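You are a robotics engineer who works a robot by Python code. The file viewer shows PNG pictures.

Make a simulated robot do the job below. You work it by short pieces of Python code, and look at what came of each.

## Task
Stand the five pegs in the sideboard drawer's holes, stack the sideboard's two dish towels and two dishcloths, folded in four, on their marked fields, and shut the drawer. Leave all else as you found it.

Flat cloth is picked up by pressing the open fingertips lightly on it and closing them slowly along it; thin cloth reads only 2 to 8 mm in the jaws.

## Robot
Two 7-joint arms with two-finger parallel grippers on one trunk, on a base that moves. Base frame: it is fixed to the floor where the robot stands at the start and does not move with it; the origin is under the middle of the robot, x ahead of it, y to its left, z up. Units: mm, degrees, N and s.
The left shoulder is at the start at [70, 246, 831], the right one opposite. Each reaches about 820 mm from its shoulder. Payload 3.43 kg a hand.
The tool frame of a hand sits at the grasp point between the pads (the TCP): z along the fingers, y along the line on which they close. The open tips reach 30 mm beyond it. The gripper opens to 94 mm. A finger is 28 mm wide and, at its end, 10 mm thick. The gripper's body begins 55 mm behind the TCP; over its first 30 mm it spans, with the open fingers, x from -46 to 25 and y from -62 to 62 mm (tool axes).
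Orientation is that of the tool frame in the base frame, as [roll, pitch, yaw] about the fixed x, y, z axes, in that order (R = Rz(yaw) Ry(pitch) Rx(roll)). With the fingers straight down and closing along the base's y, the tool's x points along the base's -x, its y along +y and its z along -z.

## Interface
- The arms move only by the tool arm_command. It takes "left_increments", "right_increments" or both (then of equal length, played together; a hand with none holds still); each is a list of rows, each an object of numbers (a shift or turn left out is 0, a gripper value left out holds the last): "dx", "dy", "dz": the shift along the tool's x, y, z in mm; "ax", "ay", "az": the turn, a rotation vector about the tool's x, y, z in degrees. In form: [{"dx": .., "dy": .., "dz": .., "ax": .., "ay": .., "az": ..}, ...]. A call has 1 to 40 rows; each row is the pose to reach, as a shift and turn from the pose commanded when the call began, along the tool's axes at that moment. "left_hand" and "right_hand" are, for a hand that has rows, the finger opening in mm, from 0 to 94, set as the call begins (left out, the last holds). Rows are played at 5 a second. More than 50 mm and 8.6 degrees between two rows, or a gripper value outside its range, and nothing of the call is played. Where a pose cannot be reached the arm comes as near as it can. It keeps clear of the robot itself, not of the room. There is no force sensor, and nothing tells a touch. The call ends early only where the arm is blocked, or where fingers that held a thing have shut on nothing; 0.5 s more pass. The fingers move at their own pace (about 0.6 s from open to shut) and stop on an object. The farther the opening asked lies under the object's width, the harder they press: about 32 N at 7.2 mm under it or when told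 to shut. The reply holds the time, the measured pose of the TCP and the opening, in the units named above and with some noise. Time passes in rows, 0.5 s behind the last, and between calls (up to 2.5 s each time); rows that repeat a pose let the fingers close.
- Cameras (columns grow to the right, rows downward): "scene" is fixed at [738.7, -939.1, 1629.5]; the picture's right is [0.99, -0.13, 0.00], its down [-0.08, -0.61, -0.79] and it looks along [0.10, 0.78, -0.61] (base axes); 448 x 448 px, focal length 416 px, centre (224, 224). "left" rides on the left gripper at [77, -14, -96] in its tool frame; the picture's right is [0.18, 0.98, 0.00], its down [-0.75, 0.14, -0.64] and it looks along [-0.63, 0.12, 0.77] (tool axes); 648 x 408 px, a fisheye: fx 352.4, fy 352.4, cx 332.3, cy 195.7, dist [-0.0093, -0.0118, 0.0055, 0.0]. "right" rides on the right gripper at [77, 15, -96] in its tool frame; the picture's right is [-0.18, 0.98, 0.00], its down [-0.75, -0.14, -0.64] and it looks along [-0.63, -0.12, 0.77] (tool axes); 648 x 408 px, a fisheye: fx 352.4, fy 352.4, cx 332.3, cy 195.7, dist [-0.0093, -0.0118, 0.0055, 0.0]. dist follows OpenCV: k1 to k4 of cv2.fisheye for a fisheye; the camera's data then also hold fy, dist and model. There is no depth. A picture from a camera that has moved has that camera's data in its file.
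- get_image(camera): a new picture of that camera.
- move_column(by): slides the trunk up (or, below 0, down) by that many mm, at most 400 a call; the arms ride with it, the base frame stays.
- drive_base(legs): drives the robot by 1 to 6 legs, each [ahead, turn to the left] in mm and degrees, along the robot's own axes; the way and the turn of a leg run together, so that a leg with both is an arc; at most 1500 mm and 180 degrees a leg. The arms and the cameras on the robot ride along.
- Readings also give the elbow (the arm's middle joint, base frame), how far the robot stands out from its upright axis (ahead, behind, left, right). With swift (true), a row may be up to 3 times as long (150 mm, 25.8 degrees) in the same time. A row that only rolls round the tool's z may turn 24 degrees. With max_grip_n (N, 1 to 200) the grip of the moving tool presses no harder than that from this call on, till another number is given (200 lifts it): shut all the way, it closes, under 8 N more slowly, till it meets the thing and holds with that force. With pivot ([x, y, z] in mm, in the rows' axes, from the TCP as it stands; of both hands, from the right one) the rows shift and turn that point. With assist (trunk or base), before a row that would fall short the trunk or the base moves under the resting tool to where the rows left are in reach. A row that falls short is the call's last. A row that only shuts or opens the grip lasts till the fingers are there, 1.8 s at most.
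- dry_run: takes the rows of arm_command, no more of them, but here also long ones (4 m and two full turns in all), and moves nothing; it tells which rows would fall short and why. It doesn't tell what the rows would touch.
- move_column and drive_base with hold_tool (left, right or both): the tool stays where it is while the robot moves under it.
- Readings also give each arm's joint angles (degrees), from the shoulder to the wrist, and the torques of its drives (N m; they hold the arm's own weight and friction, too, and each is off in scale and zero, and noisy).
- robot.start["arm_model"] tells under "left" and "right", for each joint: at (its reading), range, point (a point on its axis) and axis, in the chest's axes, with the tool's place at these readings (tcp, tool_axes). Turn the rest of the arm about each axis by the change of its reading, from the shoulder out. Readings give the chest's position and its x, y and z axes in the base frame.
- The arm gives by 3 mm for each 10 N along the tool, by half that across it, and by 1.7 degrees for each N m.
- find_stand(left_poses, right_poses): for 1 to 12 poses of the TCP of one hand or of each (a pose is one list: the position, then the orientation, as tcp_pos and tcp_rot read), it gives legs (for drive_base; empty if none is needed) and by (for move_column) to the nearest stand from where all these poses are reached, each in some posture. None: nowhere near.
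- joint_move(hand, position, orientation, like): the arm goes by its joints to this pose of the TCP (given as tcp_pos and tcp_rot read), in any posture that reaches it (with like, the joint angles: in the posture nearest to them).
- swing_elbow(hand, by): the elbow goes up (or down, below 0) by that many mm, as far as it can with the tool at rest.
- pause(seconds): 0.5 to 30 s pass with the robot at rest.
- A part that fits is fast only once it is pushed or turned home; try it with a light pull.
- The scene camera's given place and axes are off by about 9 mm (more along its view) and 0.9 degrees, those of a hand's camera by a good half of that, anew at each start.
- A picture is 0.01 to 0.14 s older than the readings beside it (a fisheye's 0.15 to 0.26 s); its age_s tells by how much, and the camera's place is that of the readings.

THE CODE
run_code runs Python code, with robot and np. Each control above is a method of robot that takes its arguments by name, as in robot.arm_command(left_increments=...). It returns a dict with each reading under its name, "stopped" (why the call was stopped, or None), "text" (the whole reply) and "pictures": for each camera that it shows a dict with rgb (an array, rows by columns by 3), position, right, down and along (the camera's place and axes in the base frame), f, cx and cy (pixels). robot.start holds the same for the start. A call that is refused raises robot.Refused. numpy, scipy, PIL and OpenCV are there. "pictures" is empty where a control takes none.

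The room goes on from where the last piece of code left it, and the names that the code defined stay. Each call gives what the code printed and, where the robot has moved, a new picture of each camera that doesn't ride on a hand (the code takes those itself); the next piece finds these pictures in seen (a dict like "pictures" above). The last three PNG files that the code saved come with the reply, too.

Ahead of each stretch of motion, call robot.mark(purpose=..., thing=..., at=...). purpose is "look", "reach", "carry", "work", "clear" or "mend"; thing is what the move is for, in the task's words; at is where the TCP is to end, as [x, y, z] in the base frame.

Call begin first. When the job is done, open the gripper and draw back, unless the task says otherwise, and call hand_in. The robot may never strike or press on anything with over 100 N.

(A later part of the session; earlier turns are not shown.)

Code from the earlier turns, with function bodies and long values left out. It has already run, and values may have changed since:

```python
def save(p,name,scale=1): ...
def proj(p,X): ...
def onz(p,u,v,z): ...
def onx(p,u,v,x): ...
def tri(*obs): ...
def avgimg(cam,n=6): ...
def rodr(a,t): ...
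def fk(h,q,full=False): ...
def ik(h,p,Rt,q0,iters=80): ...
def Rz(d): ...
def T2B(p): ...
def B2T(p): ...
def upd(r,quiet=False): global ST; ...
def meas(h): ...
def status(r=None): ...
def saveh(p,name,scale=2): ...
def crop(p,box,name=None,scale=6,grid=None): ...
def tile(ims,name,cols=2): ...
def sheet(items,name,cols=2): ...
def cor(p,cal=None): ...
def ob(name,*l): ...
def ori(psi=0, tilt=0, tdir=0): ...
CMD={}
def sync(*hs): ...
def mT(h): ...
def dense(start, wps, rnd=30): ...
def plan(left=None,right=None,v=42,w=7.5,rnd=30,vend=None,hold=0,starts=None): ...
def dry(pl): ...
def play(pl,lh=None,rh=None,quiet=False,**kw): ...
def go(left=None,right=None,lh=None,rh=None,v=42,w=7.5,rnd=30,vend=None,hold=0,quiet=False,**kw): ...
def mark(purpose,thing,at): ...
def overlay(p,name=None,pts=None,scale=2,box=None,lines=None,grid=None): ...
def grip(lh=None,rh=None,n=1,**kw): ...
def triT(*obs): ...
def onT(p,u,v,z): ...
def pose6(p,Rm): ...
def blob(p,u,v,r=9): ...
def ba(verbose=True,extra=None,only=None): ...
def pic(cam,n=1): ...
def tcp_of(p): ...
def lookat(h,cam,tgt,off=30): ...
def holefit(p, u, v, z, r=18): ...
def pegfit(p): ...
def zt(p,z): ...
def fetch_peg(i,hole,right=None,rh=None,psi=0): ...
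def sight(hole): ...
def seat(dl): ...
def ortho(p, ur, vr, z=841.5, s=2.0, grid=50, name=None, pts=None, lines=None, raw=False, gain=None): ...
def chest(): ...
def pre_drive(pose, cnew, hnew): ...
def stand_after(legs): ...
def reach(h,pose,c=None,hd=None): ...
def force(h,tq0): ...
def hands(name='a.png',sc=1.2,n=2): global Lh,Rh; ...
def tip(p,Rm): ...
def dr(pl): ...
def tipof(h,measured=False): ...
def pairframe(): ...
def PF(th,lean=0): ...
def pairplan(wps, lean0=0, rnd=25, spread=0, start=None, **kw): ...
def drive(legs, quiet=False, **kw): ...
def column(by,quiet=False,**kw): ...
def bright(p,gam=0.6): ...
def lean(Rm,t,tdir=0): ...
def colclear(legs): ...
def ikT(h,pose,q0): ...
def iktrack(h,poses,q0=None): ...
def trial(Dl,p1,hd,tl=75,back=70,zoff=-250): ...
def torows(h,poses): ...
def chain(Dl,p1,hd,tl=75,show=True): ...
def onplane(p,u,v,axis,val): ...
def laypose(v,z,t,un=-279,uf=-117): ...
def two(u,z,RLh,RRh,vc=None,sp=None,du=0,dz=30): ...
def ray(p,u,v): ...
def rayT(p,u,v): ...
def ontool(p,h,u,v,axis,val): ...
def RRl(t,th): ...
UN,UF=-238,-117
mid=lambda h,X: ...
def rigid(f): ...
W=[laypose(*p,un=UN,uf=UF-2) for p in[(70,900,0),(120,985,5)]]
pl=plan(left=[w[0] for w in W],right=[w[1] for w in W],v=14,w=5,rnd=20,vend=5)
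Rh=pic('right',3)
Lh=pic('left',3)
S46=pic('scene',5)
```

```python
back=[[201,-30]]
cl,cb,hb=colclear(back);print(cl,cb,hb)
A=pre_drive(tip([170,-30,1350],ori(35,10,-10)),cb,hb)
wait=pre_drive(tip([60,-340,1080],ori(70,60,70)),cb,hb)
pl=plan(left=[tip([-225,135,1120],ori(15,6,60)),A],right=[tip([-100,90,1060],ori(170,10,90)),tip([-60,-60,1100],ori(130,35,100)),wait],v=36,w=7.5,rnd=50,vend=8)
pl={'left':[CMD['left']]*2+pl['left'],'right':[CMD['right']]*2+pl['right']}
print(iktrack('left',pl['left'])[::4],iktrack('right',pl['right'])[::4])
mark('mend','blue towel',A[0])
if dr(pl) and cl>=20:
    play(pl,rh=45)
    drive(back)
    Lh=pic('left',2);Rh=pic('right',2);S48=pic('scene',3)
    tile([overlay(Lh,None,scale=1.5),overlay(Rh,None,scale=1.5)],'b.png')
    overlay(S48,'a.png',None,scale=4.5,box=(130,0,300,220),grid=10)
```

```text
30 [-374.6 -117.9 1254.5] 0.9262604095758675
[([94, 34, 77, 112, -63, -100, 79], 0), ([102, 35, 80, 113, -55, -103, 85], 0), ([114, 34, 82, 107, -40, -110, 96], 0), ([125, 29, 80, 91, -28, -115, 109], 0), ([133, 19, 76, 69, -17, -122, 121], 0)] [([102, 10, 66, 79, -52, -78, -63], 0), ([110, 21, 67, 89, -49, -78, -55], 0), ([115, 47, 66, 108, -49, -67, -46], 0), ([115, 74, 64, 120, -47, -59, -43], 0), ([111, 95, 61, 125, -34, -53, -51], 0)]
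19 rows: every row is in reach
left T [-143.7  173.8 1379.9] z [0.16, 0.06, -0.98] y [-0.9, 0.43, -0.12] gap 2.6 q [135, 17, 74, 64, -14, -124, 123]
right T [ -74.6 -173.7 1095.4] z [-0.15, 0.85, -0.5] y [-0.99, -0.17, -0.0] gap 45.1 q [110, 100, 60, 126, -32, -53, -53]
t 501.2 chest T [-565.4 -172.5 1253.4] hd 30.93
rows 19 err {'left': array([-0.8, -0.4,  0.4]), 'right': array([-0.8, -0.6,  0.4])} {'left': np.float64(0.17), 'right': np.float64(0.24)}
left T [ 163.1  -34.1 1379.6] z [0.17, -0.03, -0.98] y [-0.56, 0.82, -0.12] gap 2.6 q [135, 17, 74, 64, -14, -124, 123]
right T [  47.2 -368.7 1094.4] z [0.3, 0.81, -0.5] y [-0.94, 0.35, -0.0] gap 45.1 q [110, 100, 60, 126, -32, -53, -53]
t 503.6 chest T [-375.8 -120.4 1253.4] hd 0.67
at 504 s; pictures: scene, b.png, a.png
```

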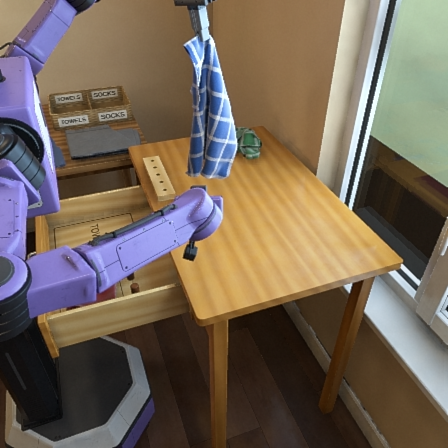

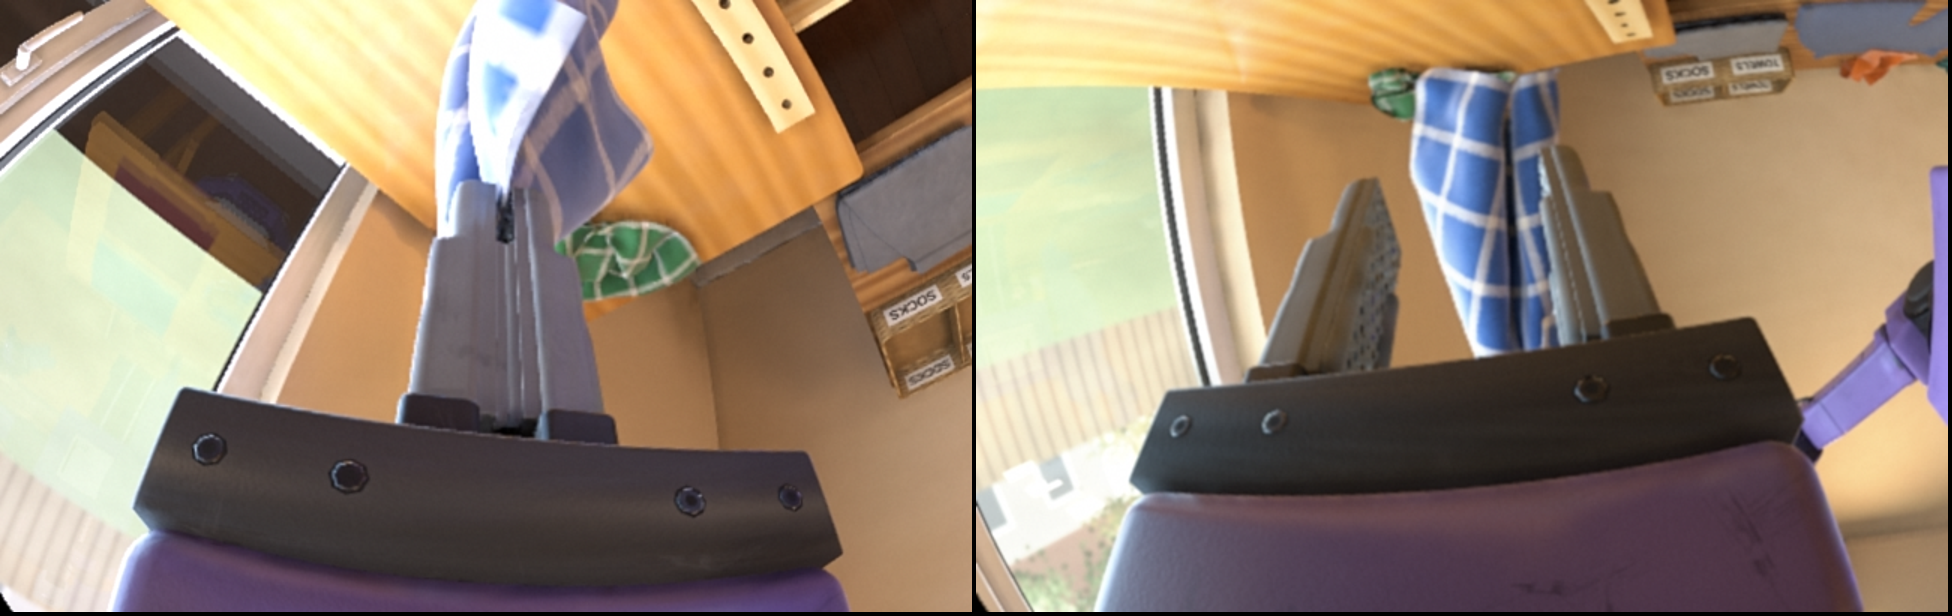

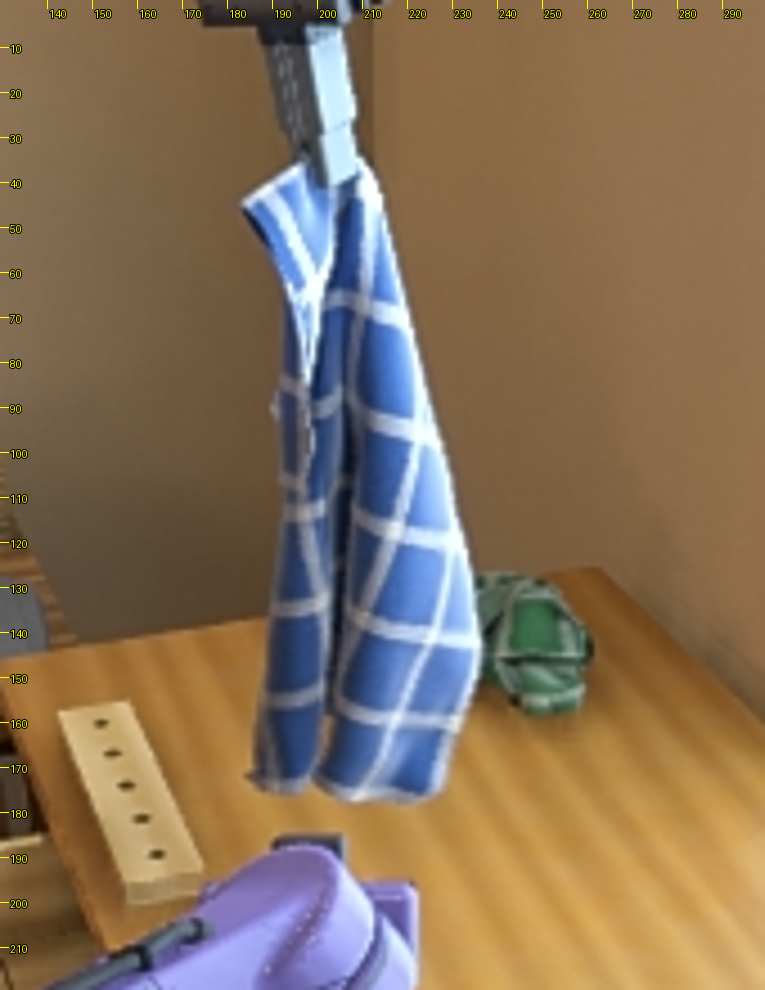

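```python
Lh=pic('left',3);S48=pic('scene',6)
tile([overlay(S48,None,scale=9,box=(170,25,240,125),grid=10),overlay(bright(Lh,1.8) if False else Lh,None,scale=4.5,box=(270,0,450,200),grid=20)],'a.png')
```

```text
at 506 s; pictures: a.png
```

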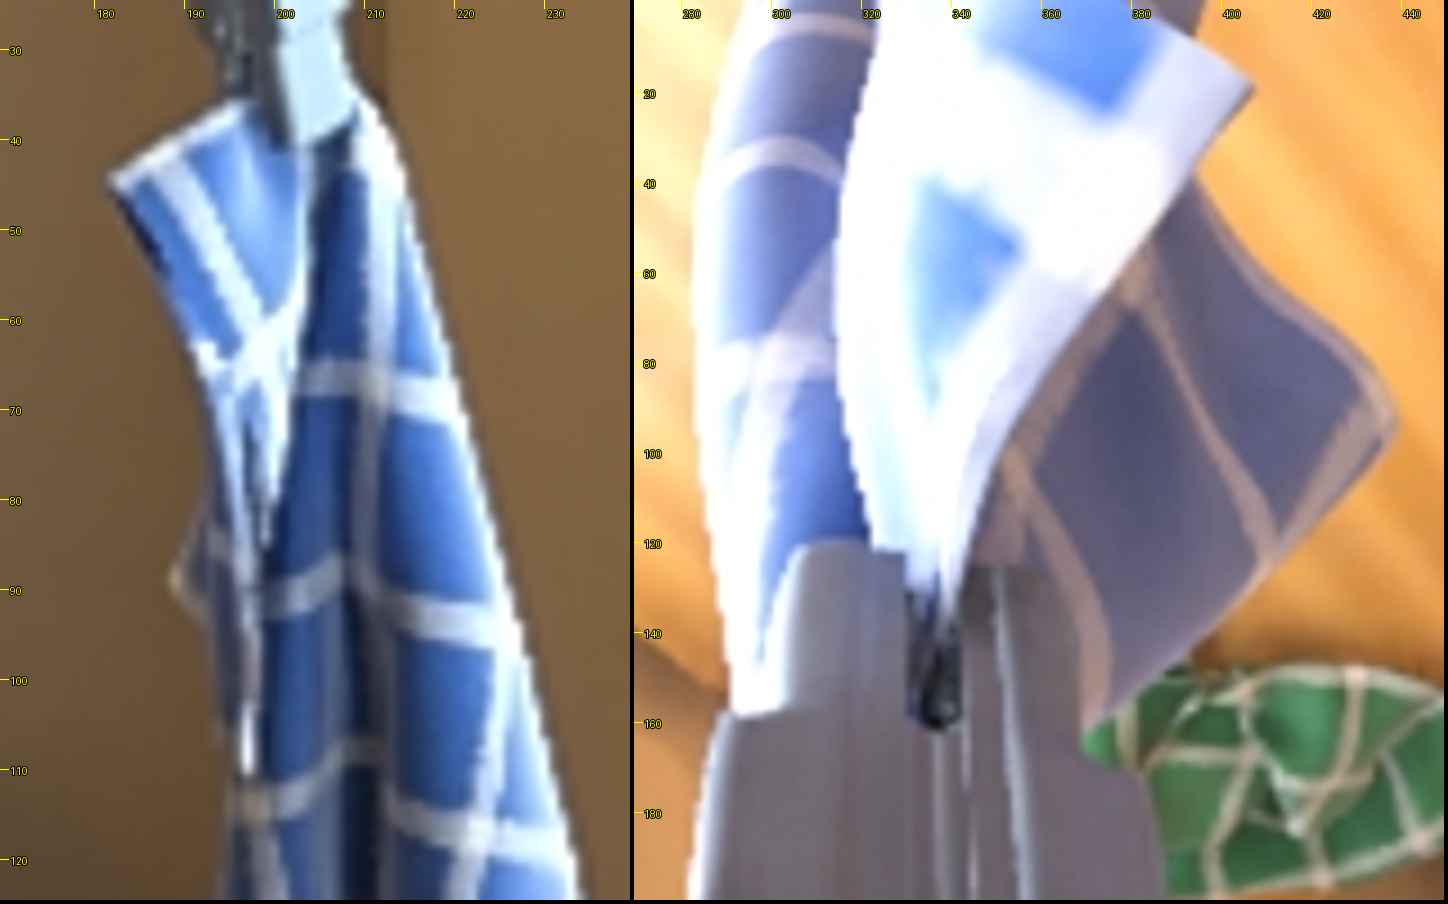

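```python
print([onplane(S48,197,111,1,v).round() for v in(-60,-90,-120,-150)])
RG=ori(75,78,75)
pl=plan(right=[tip([100,-225,1200],RG)],v=30,w=6,vend=8)
mark('mend','blue towel corner',[122,-135,1195])
if dr(pl):
    play(pl,rh=36)
    Rh=pic('right',3);S48=pic('scene',4);Lh=pic('left',2)
    tile([overlay(S48,None,scale=7,box=(160,25,240,140),grid=10),overlay(Rh,None,scale=3.3,box=(200,0,460,245),grid=20)],'a.png')
```

```text
[array([ 140.,  -60., 1175.]), array([ 131.,  -90., 1188.]), array([ 122., -120., 1201.]), array([ 113., -150., 1214.])]
8 rows: every row is in reach
left T [ 162.2  -33.5 1379.9] z [0.17, -0.03, -0.98] y [-0.56, 0.82, -0.12] gap 2.6 q [135, 17, 74, 64, -14, -124, 123]
right T [  90.1 -253.1 1207.1] z [0.26, 0.94, -0.21] y [-0.97, 0.26, -0.0] gap 36.1 q [114, 78, 64, 123, -3, -36, -71]
t 508.4 chest T [-376.6 -119.9 1253.4] hd 0.66
rows 8 err {'right': array([-2.3,  0.3,  0.9])} {'right': np.float64(0.26)}
at 508 s; pictures: scene, a.png
```

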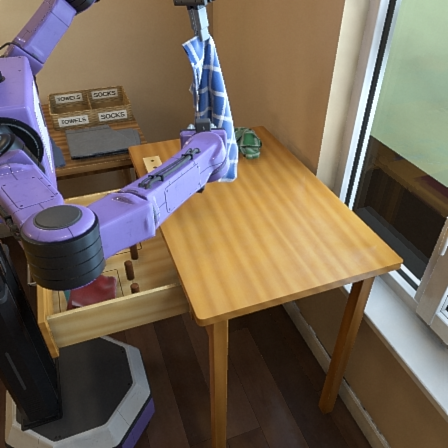

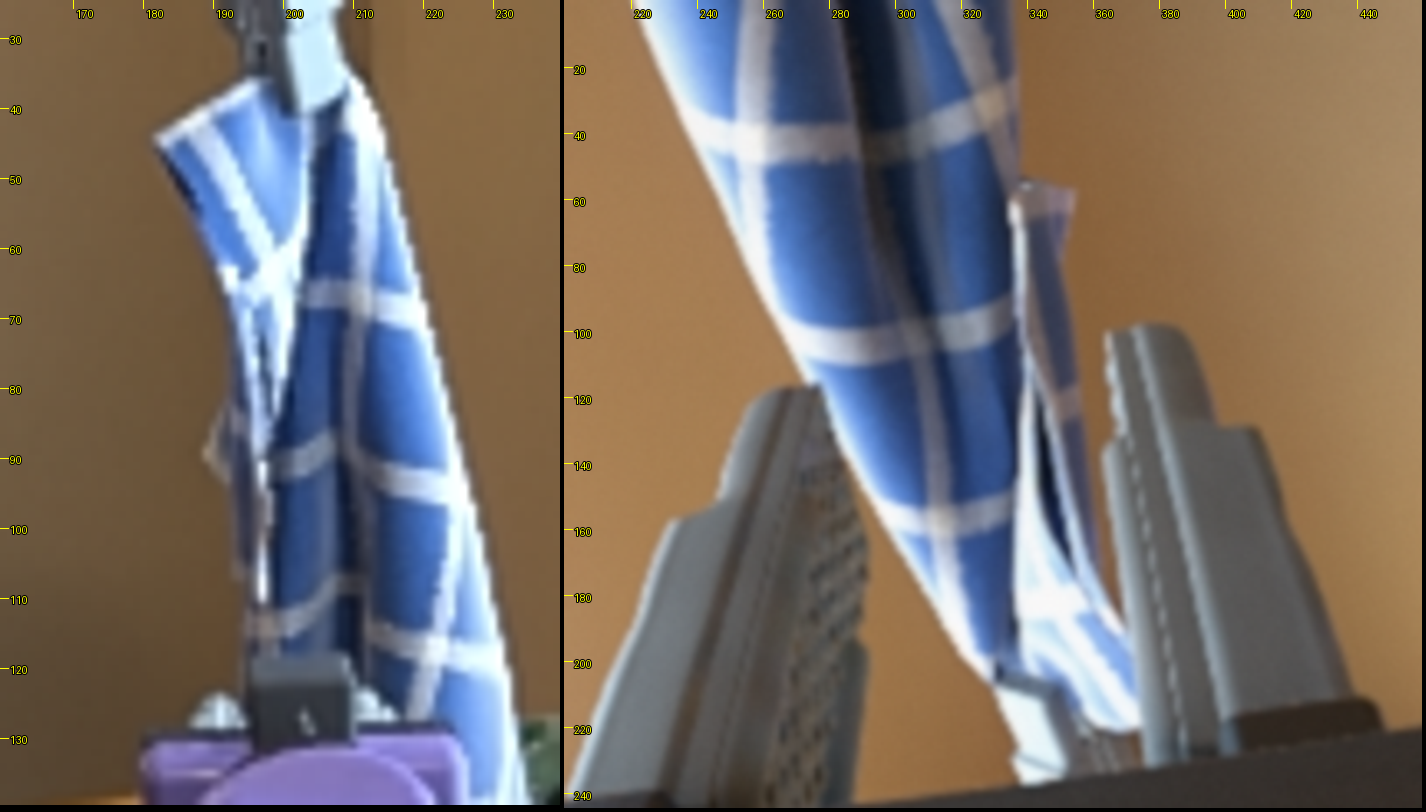

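```python
import inspect
status()
```

```text
left T [ 162.2  -33.5 1379.9] z [0.17, -0.03, -0.98] y [-0.56, 0.82, -0.12] gap 2.6 q [135, 17, 74, 64, -14, -124, 123]
right T [  90.1 -253.1 1207.1] z [0.26, 0.94, -0.21] y [-0.97, 0.26, -0.0] gap 36.1 q [114, 78, 64, 123, -3, -36, -71]
t 508.4 chest T [-376.6 -119.9 1253.4] hd 0.66
at 508 s; pictures: none, as the robot has not moved
```

```python
S49=pic('scene',3); Rh=pic('right',2); Lh=pic('left',2)
overlay(S49,'s.png',scale=3)
overlay(Rh,'r.png',scale=2.2)
overlay(Lh,'l.png',scale=2)
```

```text
at 509 s; pictures: s.png, r.png, l.png
```

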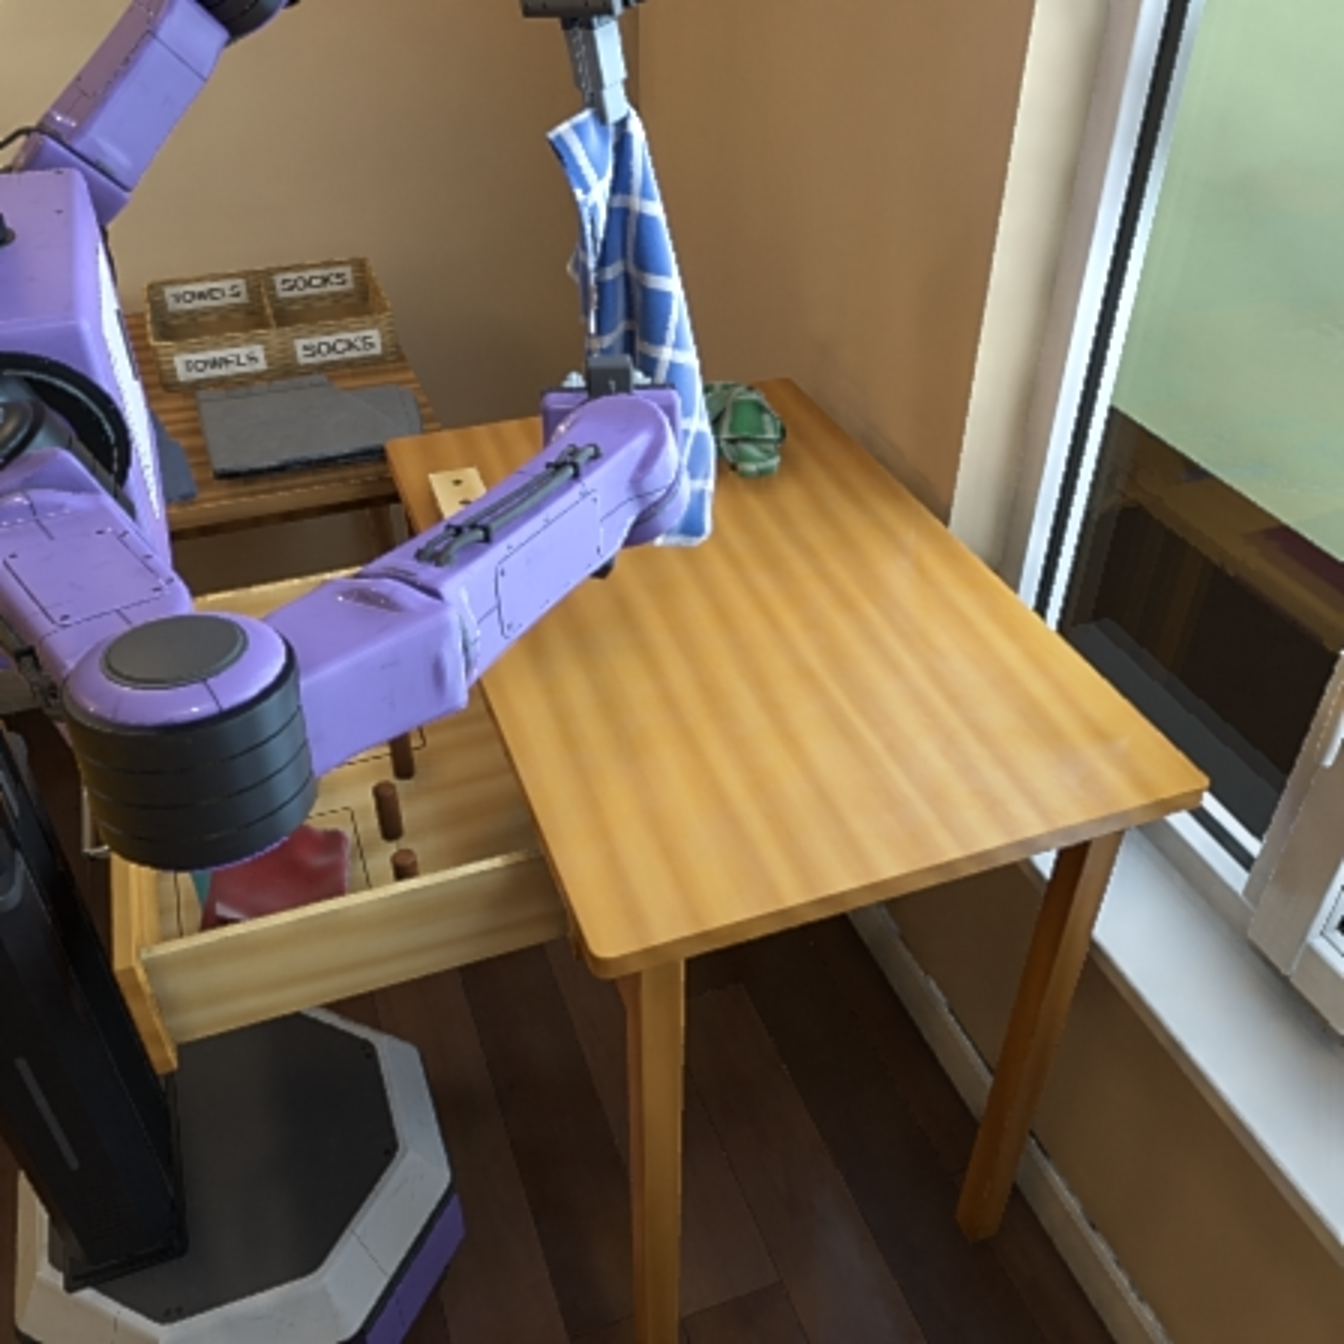

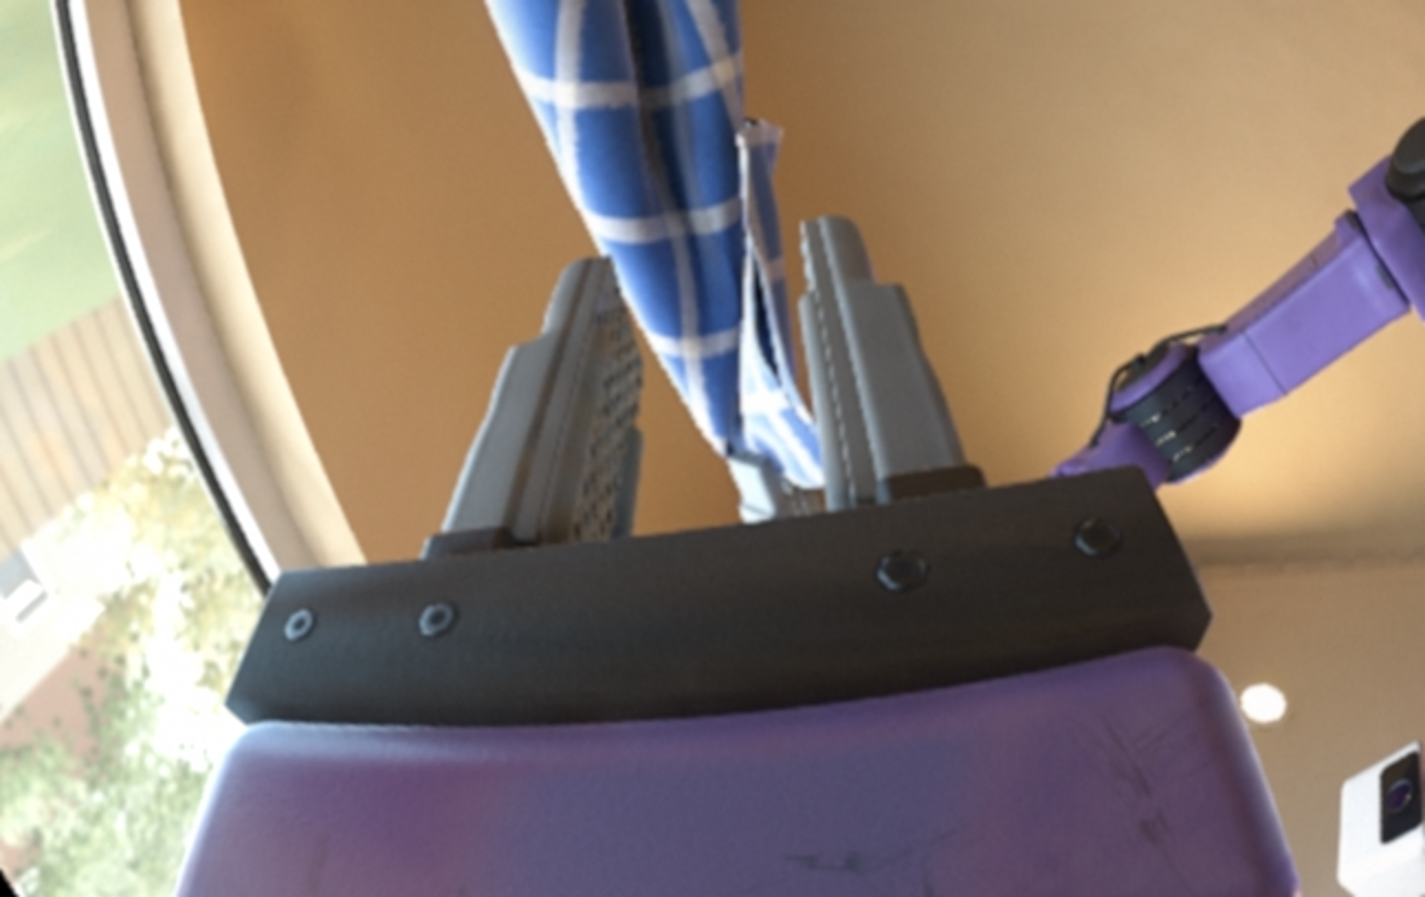

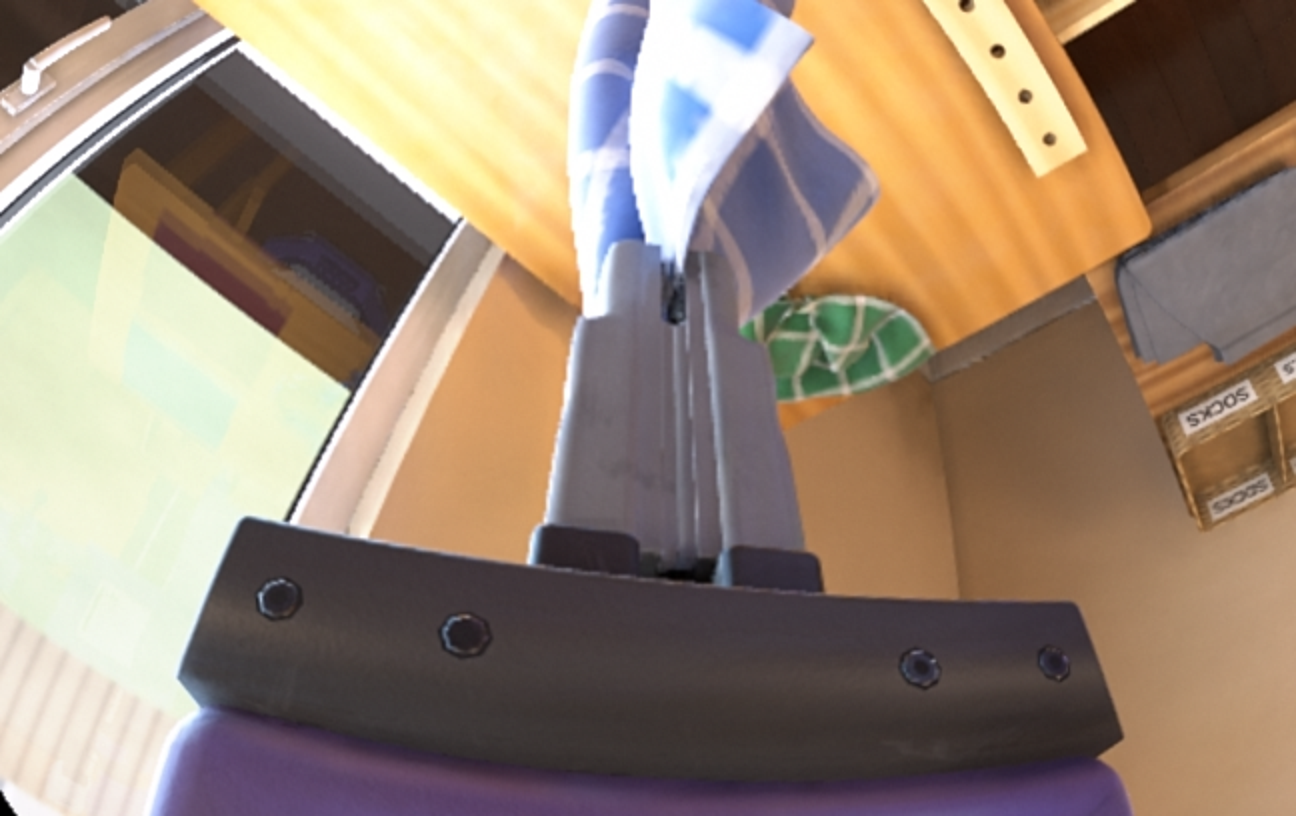

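```python
a=crop(Rh,(300,30,400,230),scale=6,grid=10)
b=crop(S49,(170,20,250,140),scale=10,grid=10)
print(type(a))
tile([a,b],'a.png',cols=2)
```

```text
<class 'PIL.Image.Image'>
at 509 s; pictures: a.png
```

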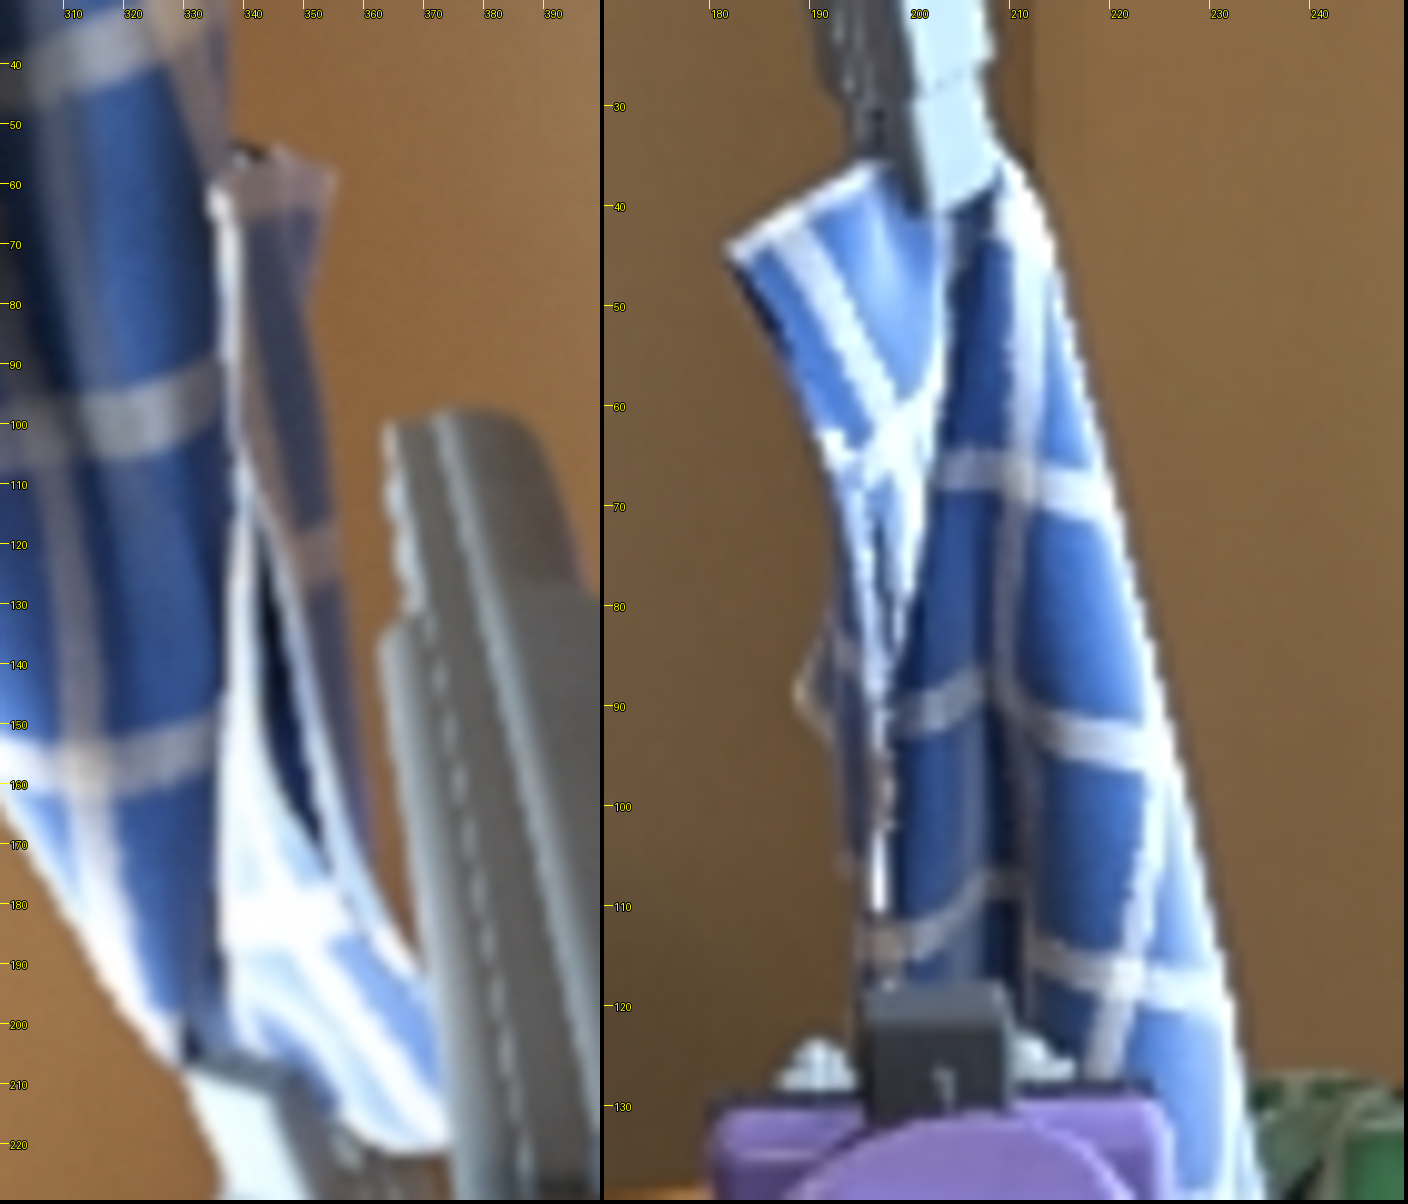

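```python
print('K3',triT((Rh,336,61),(S49,197,111)))
print('K2 L/S',triT((Lh,438,95),(S49,188.5,89)))
print('K2 L/R',triT((Lh,438,95),(Rh,355,59)))
print('K2 S/R',triT((S49,188.5,89),(Rh,355,59)))
print('x S/R',triT((S49,193,107),(Rh,355,59)))
print('top S/R',triT((S49,182,44.5),(Lh,407,19)))
print(tipof('left'),tipof('right'))
a=crop(Lh,(260,0,460,200),scale=6,grid=20,name='a.png')
```

```text
K3 (array([ 133.2,  -80.8, 1183.9]), [0.2, 0.2])
K2 L/S (array([ 151.6,   52.8, 1195.3]), [1.3, 1.3])
K2 L/R (array([ 151.6,   51.1, 1198.3]), [0.6, 0.6])
K2 S/R (array([ 149.1,   46.2, 1197.6]), [0.6, 0.6])
x S/R (array([ 125.9,  -58.2, 1186.9]), [3.3, 3.3])
top S/R (array([ 108. ,  -57.3, 1347.3]), [0.7, 0.7])
[ 169.1  -35.  1349.7] [ 100. -225. 1200.]
at 509 s; pictures: a.png
```

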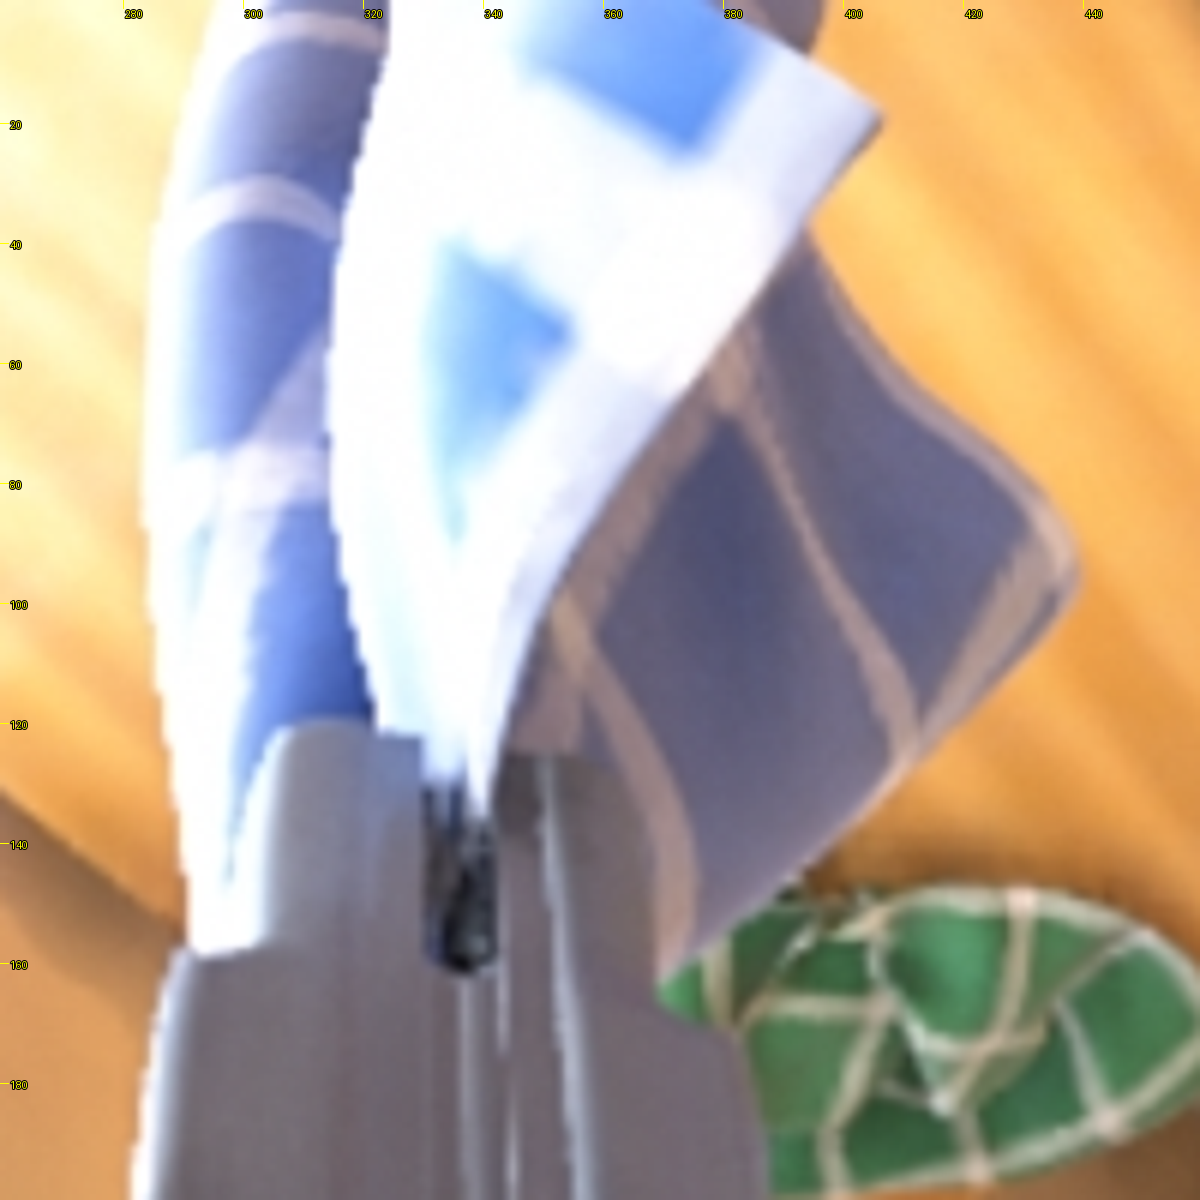

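```python
print('B',triT((Rh,339,108),(S49,197,111)))
print('B2',triT((Rh,338,85),(S49,197,111)))
RG=ori(75,78,75)
mark('reach','blue towel corner',[136,-60,1210])
r=go(right=[tip([116,-160,1207],RG)],rh=38)
Rh2=pic('right',2); S50=pic('scene',2)
a=crop(Rh2,(270,0,420,230),scale=5,grid=10)
b=crop(S50,(170,20,250,140),scale=9,grid=10)
tile([a,b],'a.png',cols=2)
```

```text
B (array([ 116.5, -141.4, 1210. ]), [1.1, 1.1])
B2 (array([ 123.6, -115. , 1198.6]), [0.4, 0.4])
left T [ 162.3  -33.3 1379.9] z [0.17, -0.03, -0.98] y [-0.56, 0.82, -0.12] gap 2.6 q [135, 17, 74, 64, -14, -124, 123]
right T [ 107.1 -187.8 1214.2] z [0.26, 0.94, -0.21] y [-0.97, 0.26, -0.0] gap 38.9 q [111, 66, 67, 121, -2, -25, -74]
t 510.0 chest T [-376.5 -119.8 1253.4] hd 0.66
rows 4 err {'right': array([-1.3,  0.5,  1. ])} {'right': np.float64(0.22)}
at 510 s; pictures: scene, a.png
```

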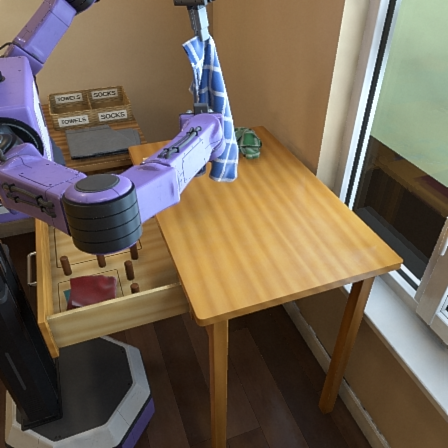

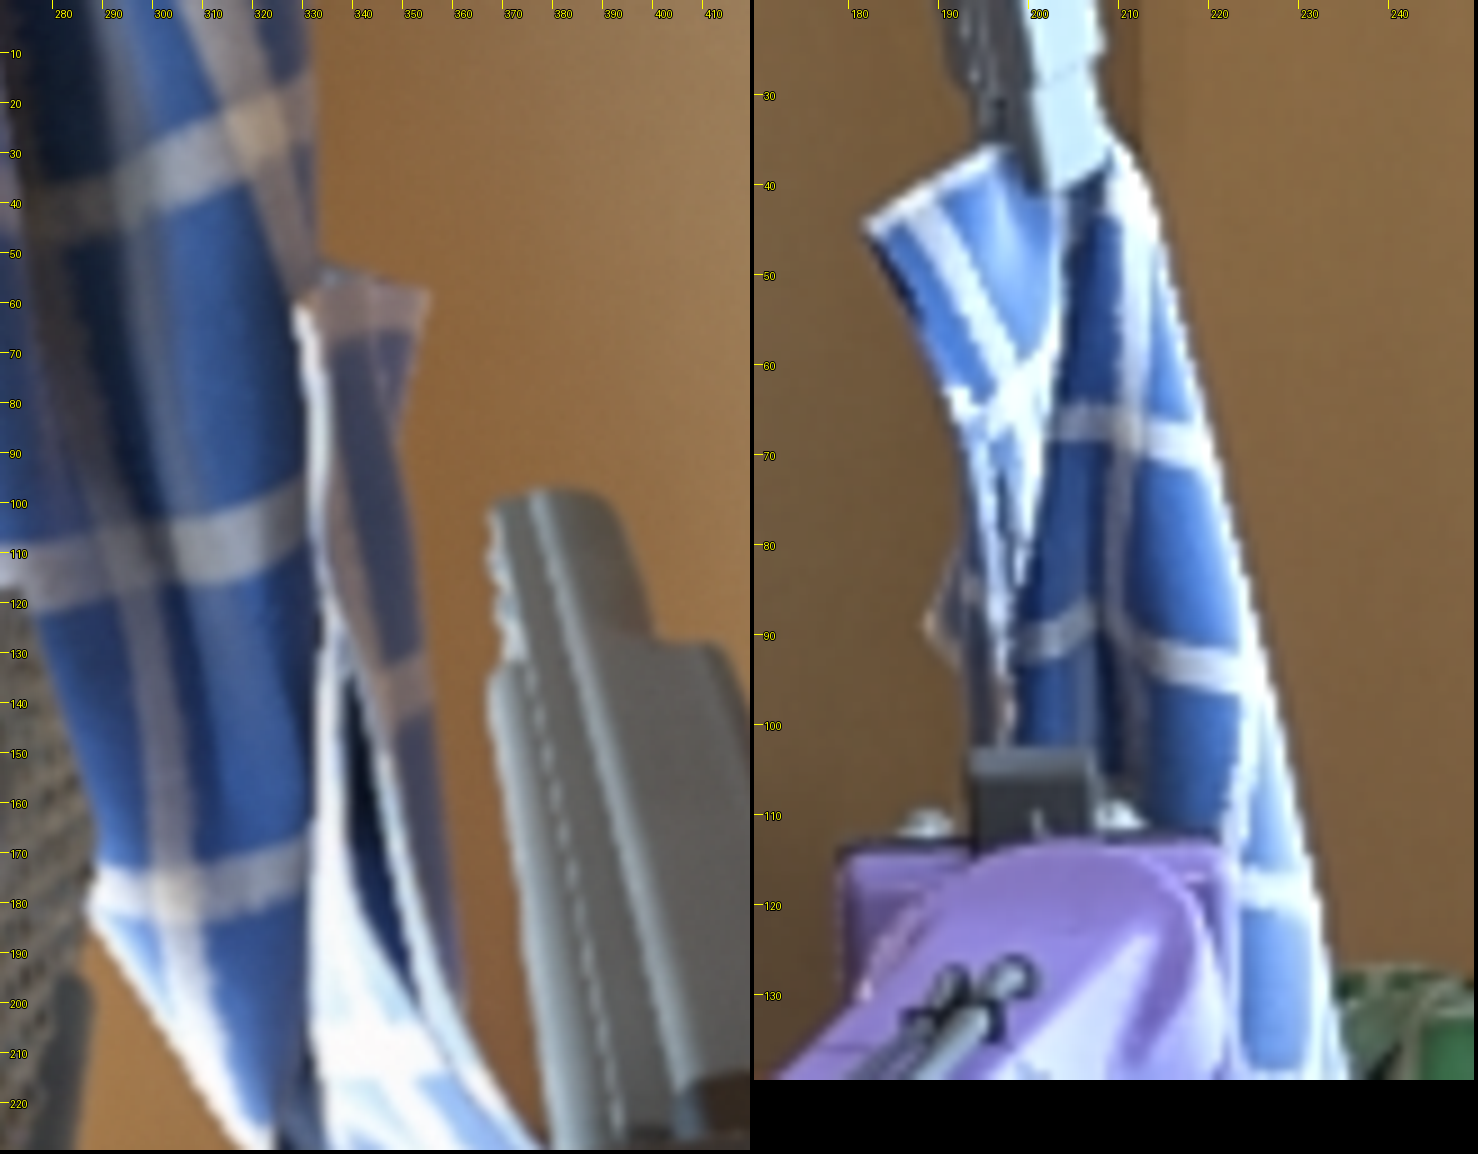

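```python
print('tipwhite',triT((Rh,336,61),(Rh2,329.5,61)))
print('merge',triT((Rh,339.5,108),(Rh2,336,122)))
print('dimcorner',triT((Rh,355,58),(Rh2,355,58)))
print('dimstripe',triT((Rh,352,121),(Rh2,350,138)))
print('dimstripe scene',triT((Rh,352,121),(Rh2,350,138),(S50,193,84)))
pts={'K2':[151.6,52,1197],'K3':[133.2,-80.8,1183.9],'B':[116.5,-141,1210],'ap':[108,-57,1347]}
for k,p in pts.items():
    print(k,[np.round(proj(P,T2B(np.array(p,float))),1) for P in (Rh,Rh2,S50,Lh)])
overlay(Rh2,'r.png',scale=2.2)
```

```text
tipwhite (array([ 134.5,  -76.1, 1184.1]), [0.2, 0.2])
merge (array([ 138.1,  -77.1, 1226.3]), [0.6, 0.6])
dimcorner (array([  53.2, -324.1, 1158.7]), [0.4, 0.4])
dimstripe (array([ 129.5,  -76.9, 1239. ]), [0.0, 0.0])
dimstripe scene (array([ 135.5,  -53.7, 1246.4]), [1.0, 1.3, 2.0])
K2 [array([358.1,  59.4]), array([357.7,  59.8]), array([189.2,  90.5]), array([442.3,  92.9])]
K3 [array([340. ,  63.7]), array([333.9,  65.5]), array([197.2, 113.1]), array([352.2, -42.2])]
B [array([345.7, 113.2]), array([340. , 135.7]), array([197.7, 113.2]), array([ 303. , -108.9])]
ap [array([396.6, 219.3]), array([403.4, 254.5]), array([181.8,  47.3]), array([410. ,  13.2])]
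at 510 s; pictures: r.png
```

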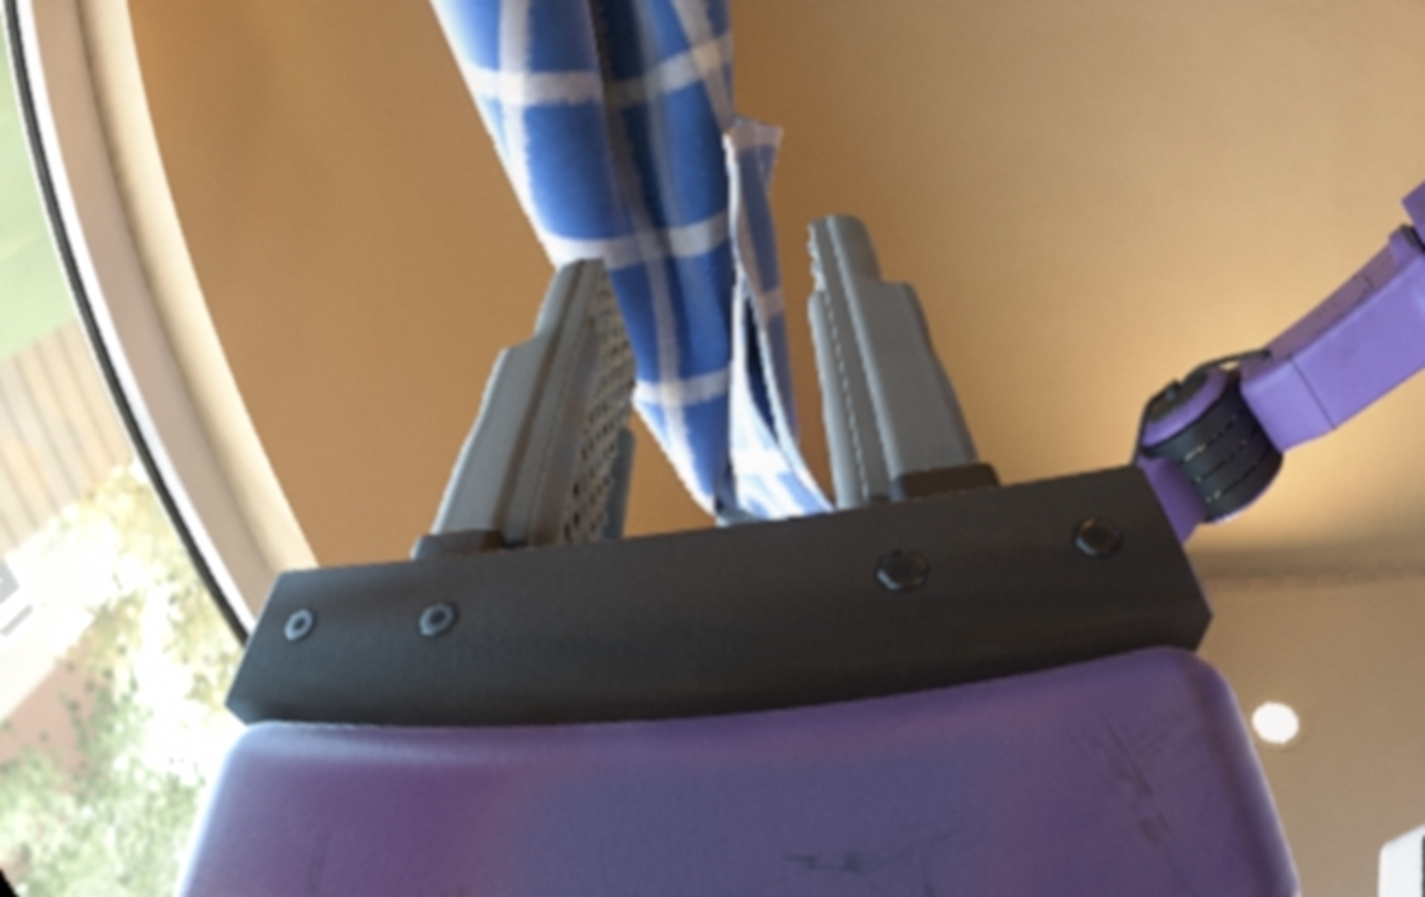

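```python
hd=np.array([np.cos(np.radians(75)),np.sin(np.radians(75)),0]); lt=np.array([hd[1],-hd[0],0])
E=np.array([136.5,-77,1208.])
p=E-4*hd+5*lt+[0,0,4]
r=go(right=[tip(p,RG)],rh=21,hold=1)
Rh3=pic('right',2); S51=pic('scene',2); Lh3=pic('left',2)
a=crop(Rh3,(270,0,420,230),scale=5,grid=10)
b=crop(S51,(170,20,250,140),scale=9,grid=10)
tile([a,b],'a.png',cols=2)
```

```text
left T [ 162.3  -33.1 1379.8] z [0.17, -0.03, -0.98] y [-0.56, 0.82, -0.12] gap 2.6 q [135, 17, 74, 64, -14, -124, 123]
right T [ 131.2 -110.2 1219.4] z [0.26, 0.94, -0.21] y [-0.97, 0.26, -0.0] gap 20.9 q [108, 50, 71, 114, -1, -16, -76]
t 511.4 chest T [-376.4 -119.5 1253.4] hd 0.66
rows 5 err {'right': array([-1.5,  0.3,  1.2])} {'right': np.float64(0.19)}
at 511 s; pictures: scene, a.png
```

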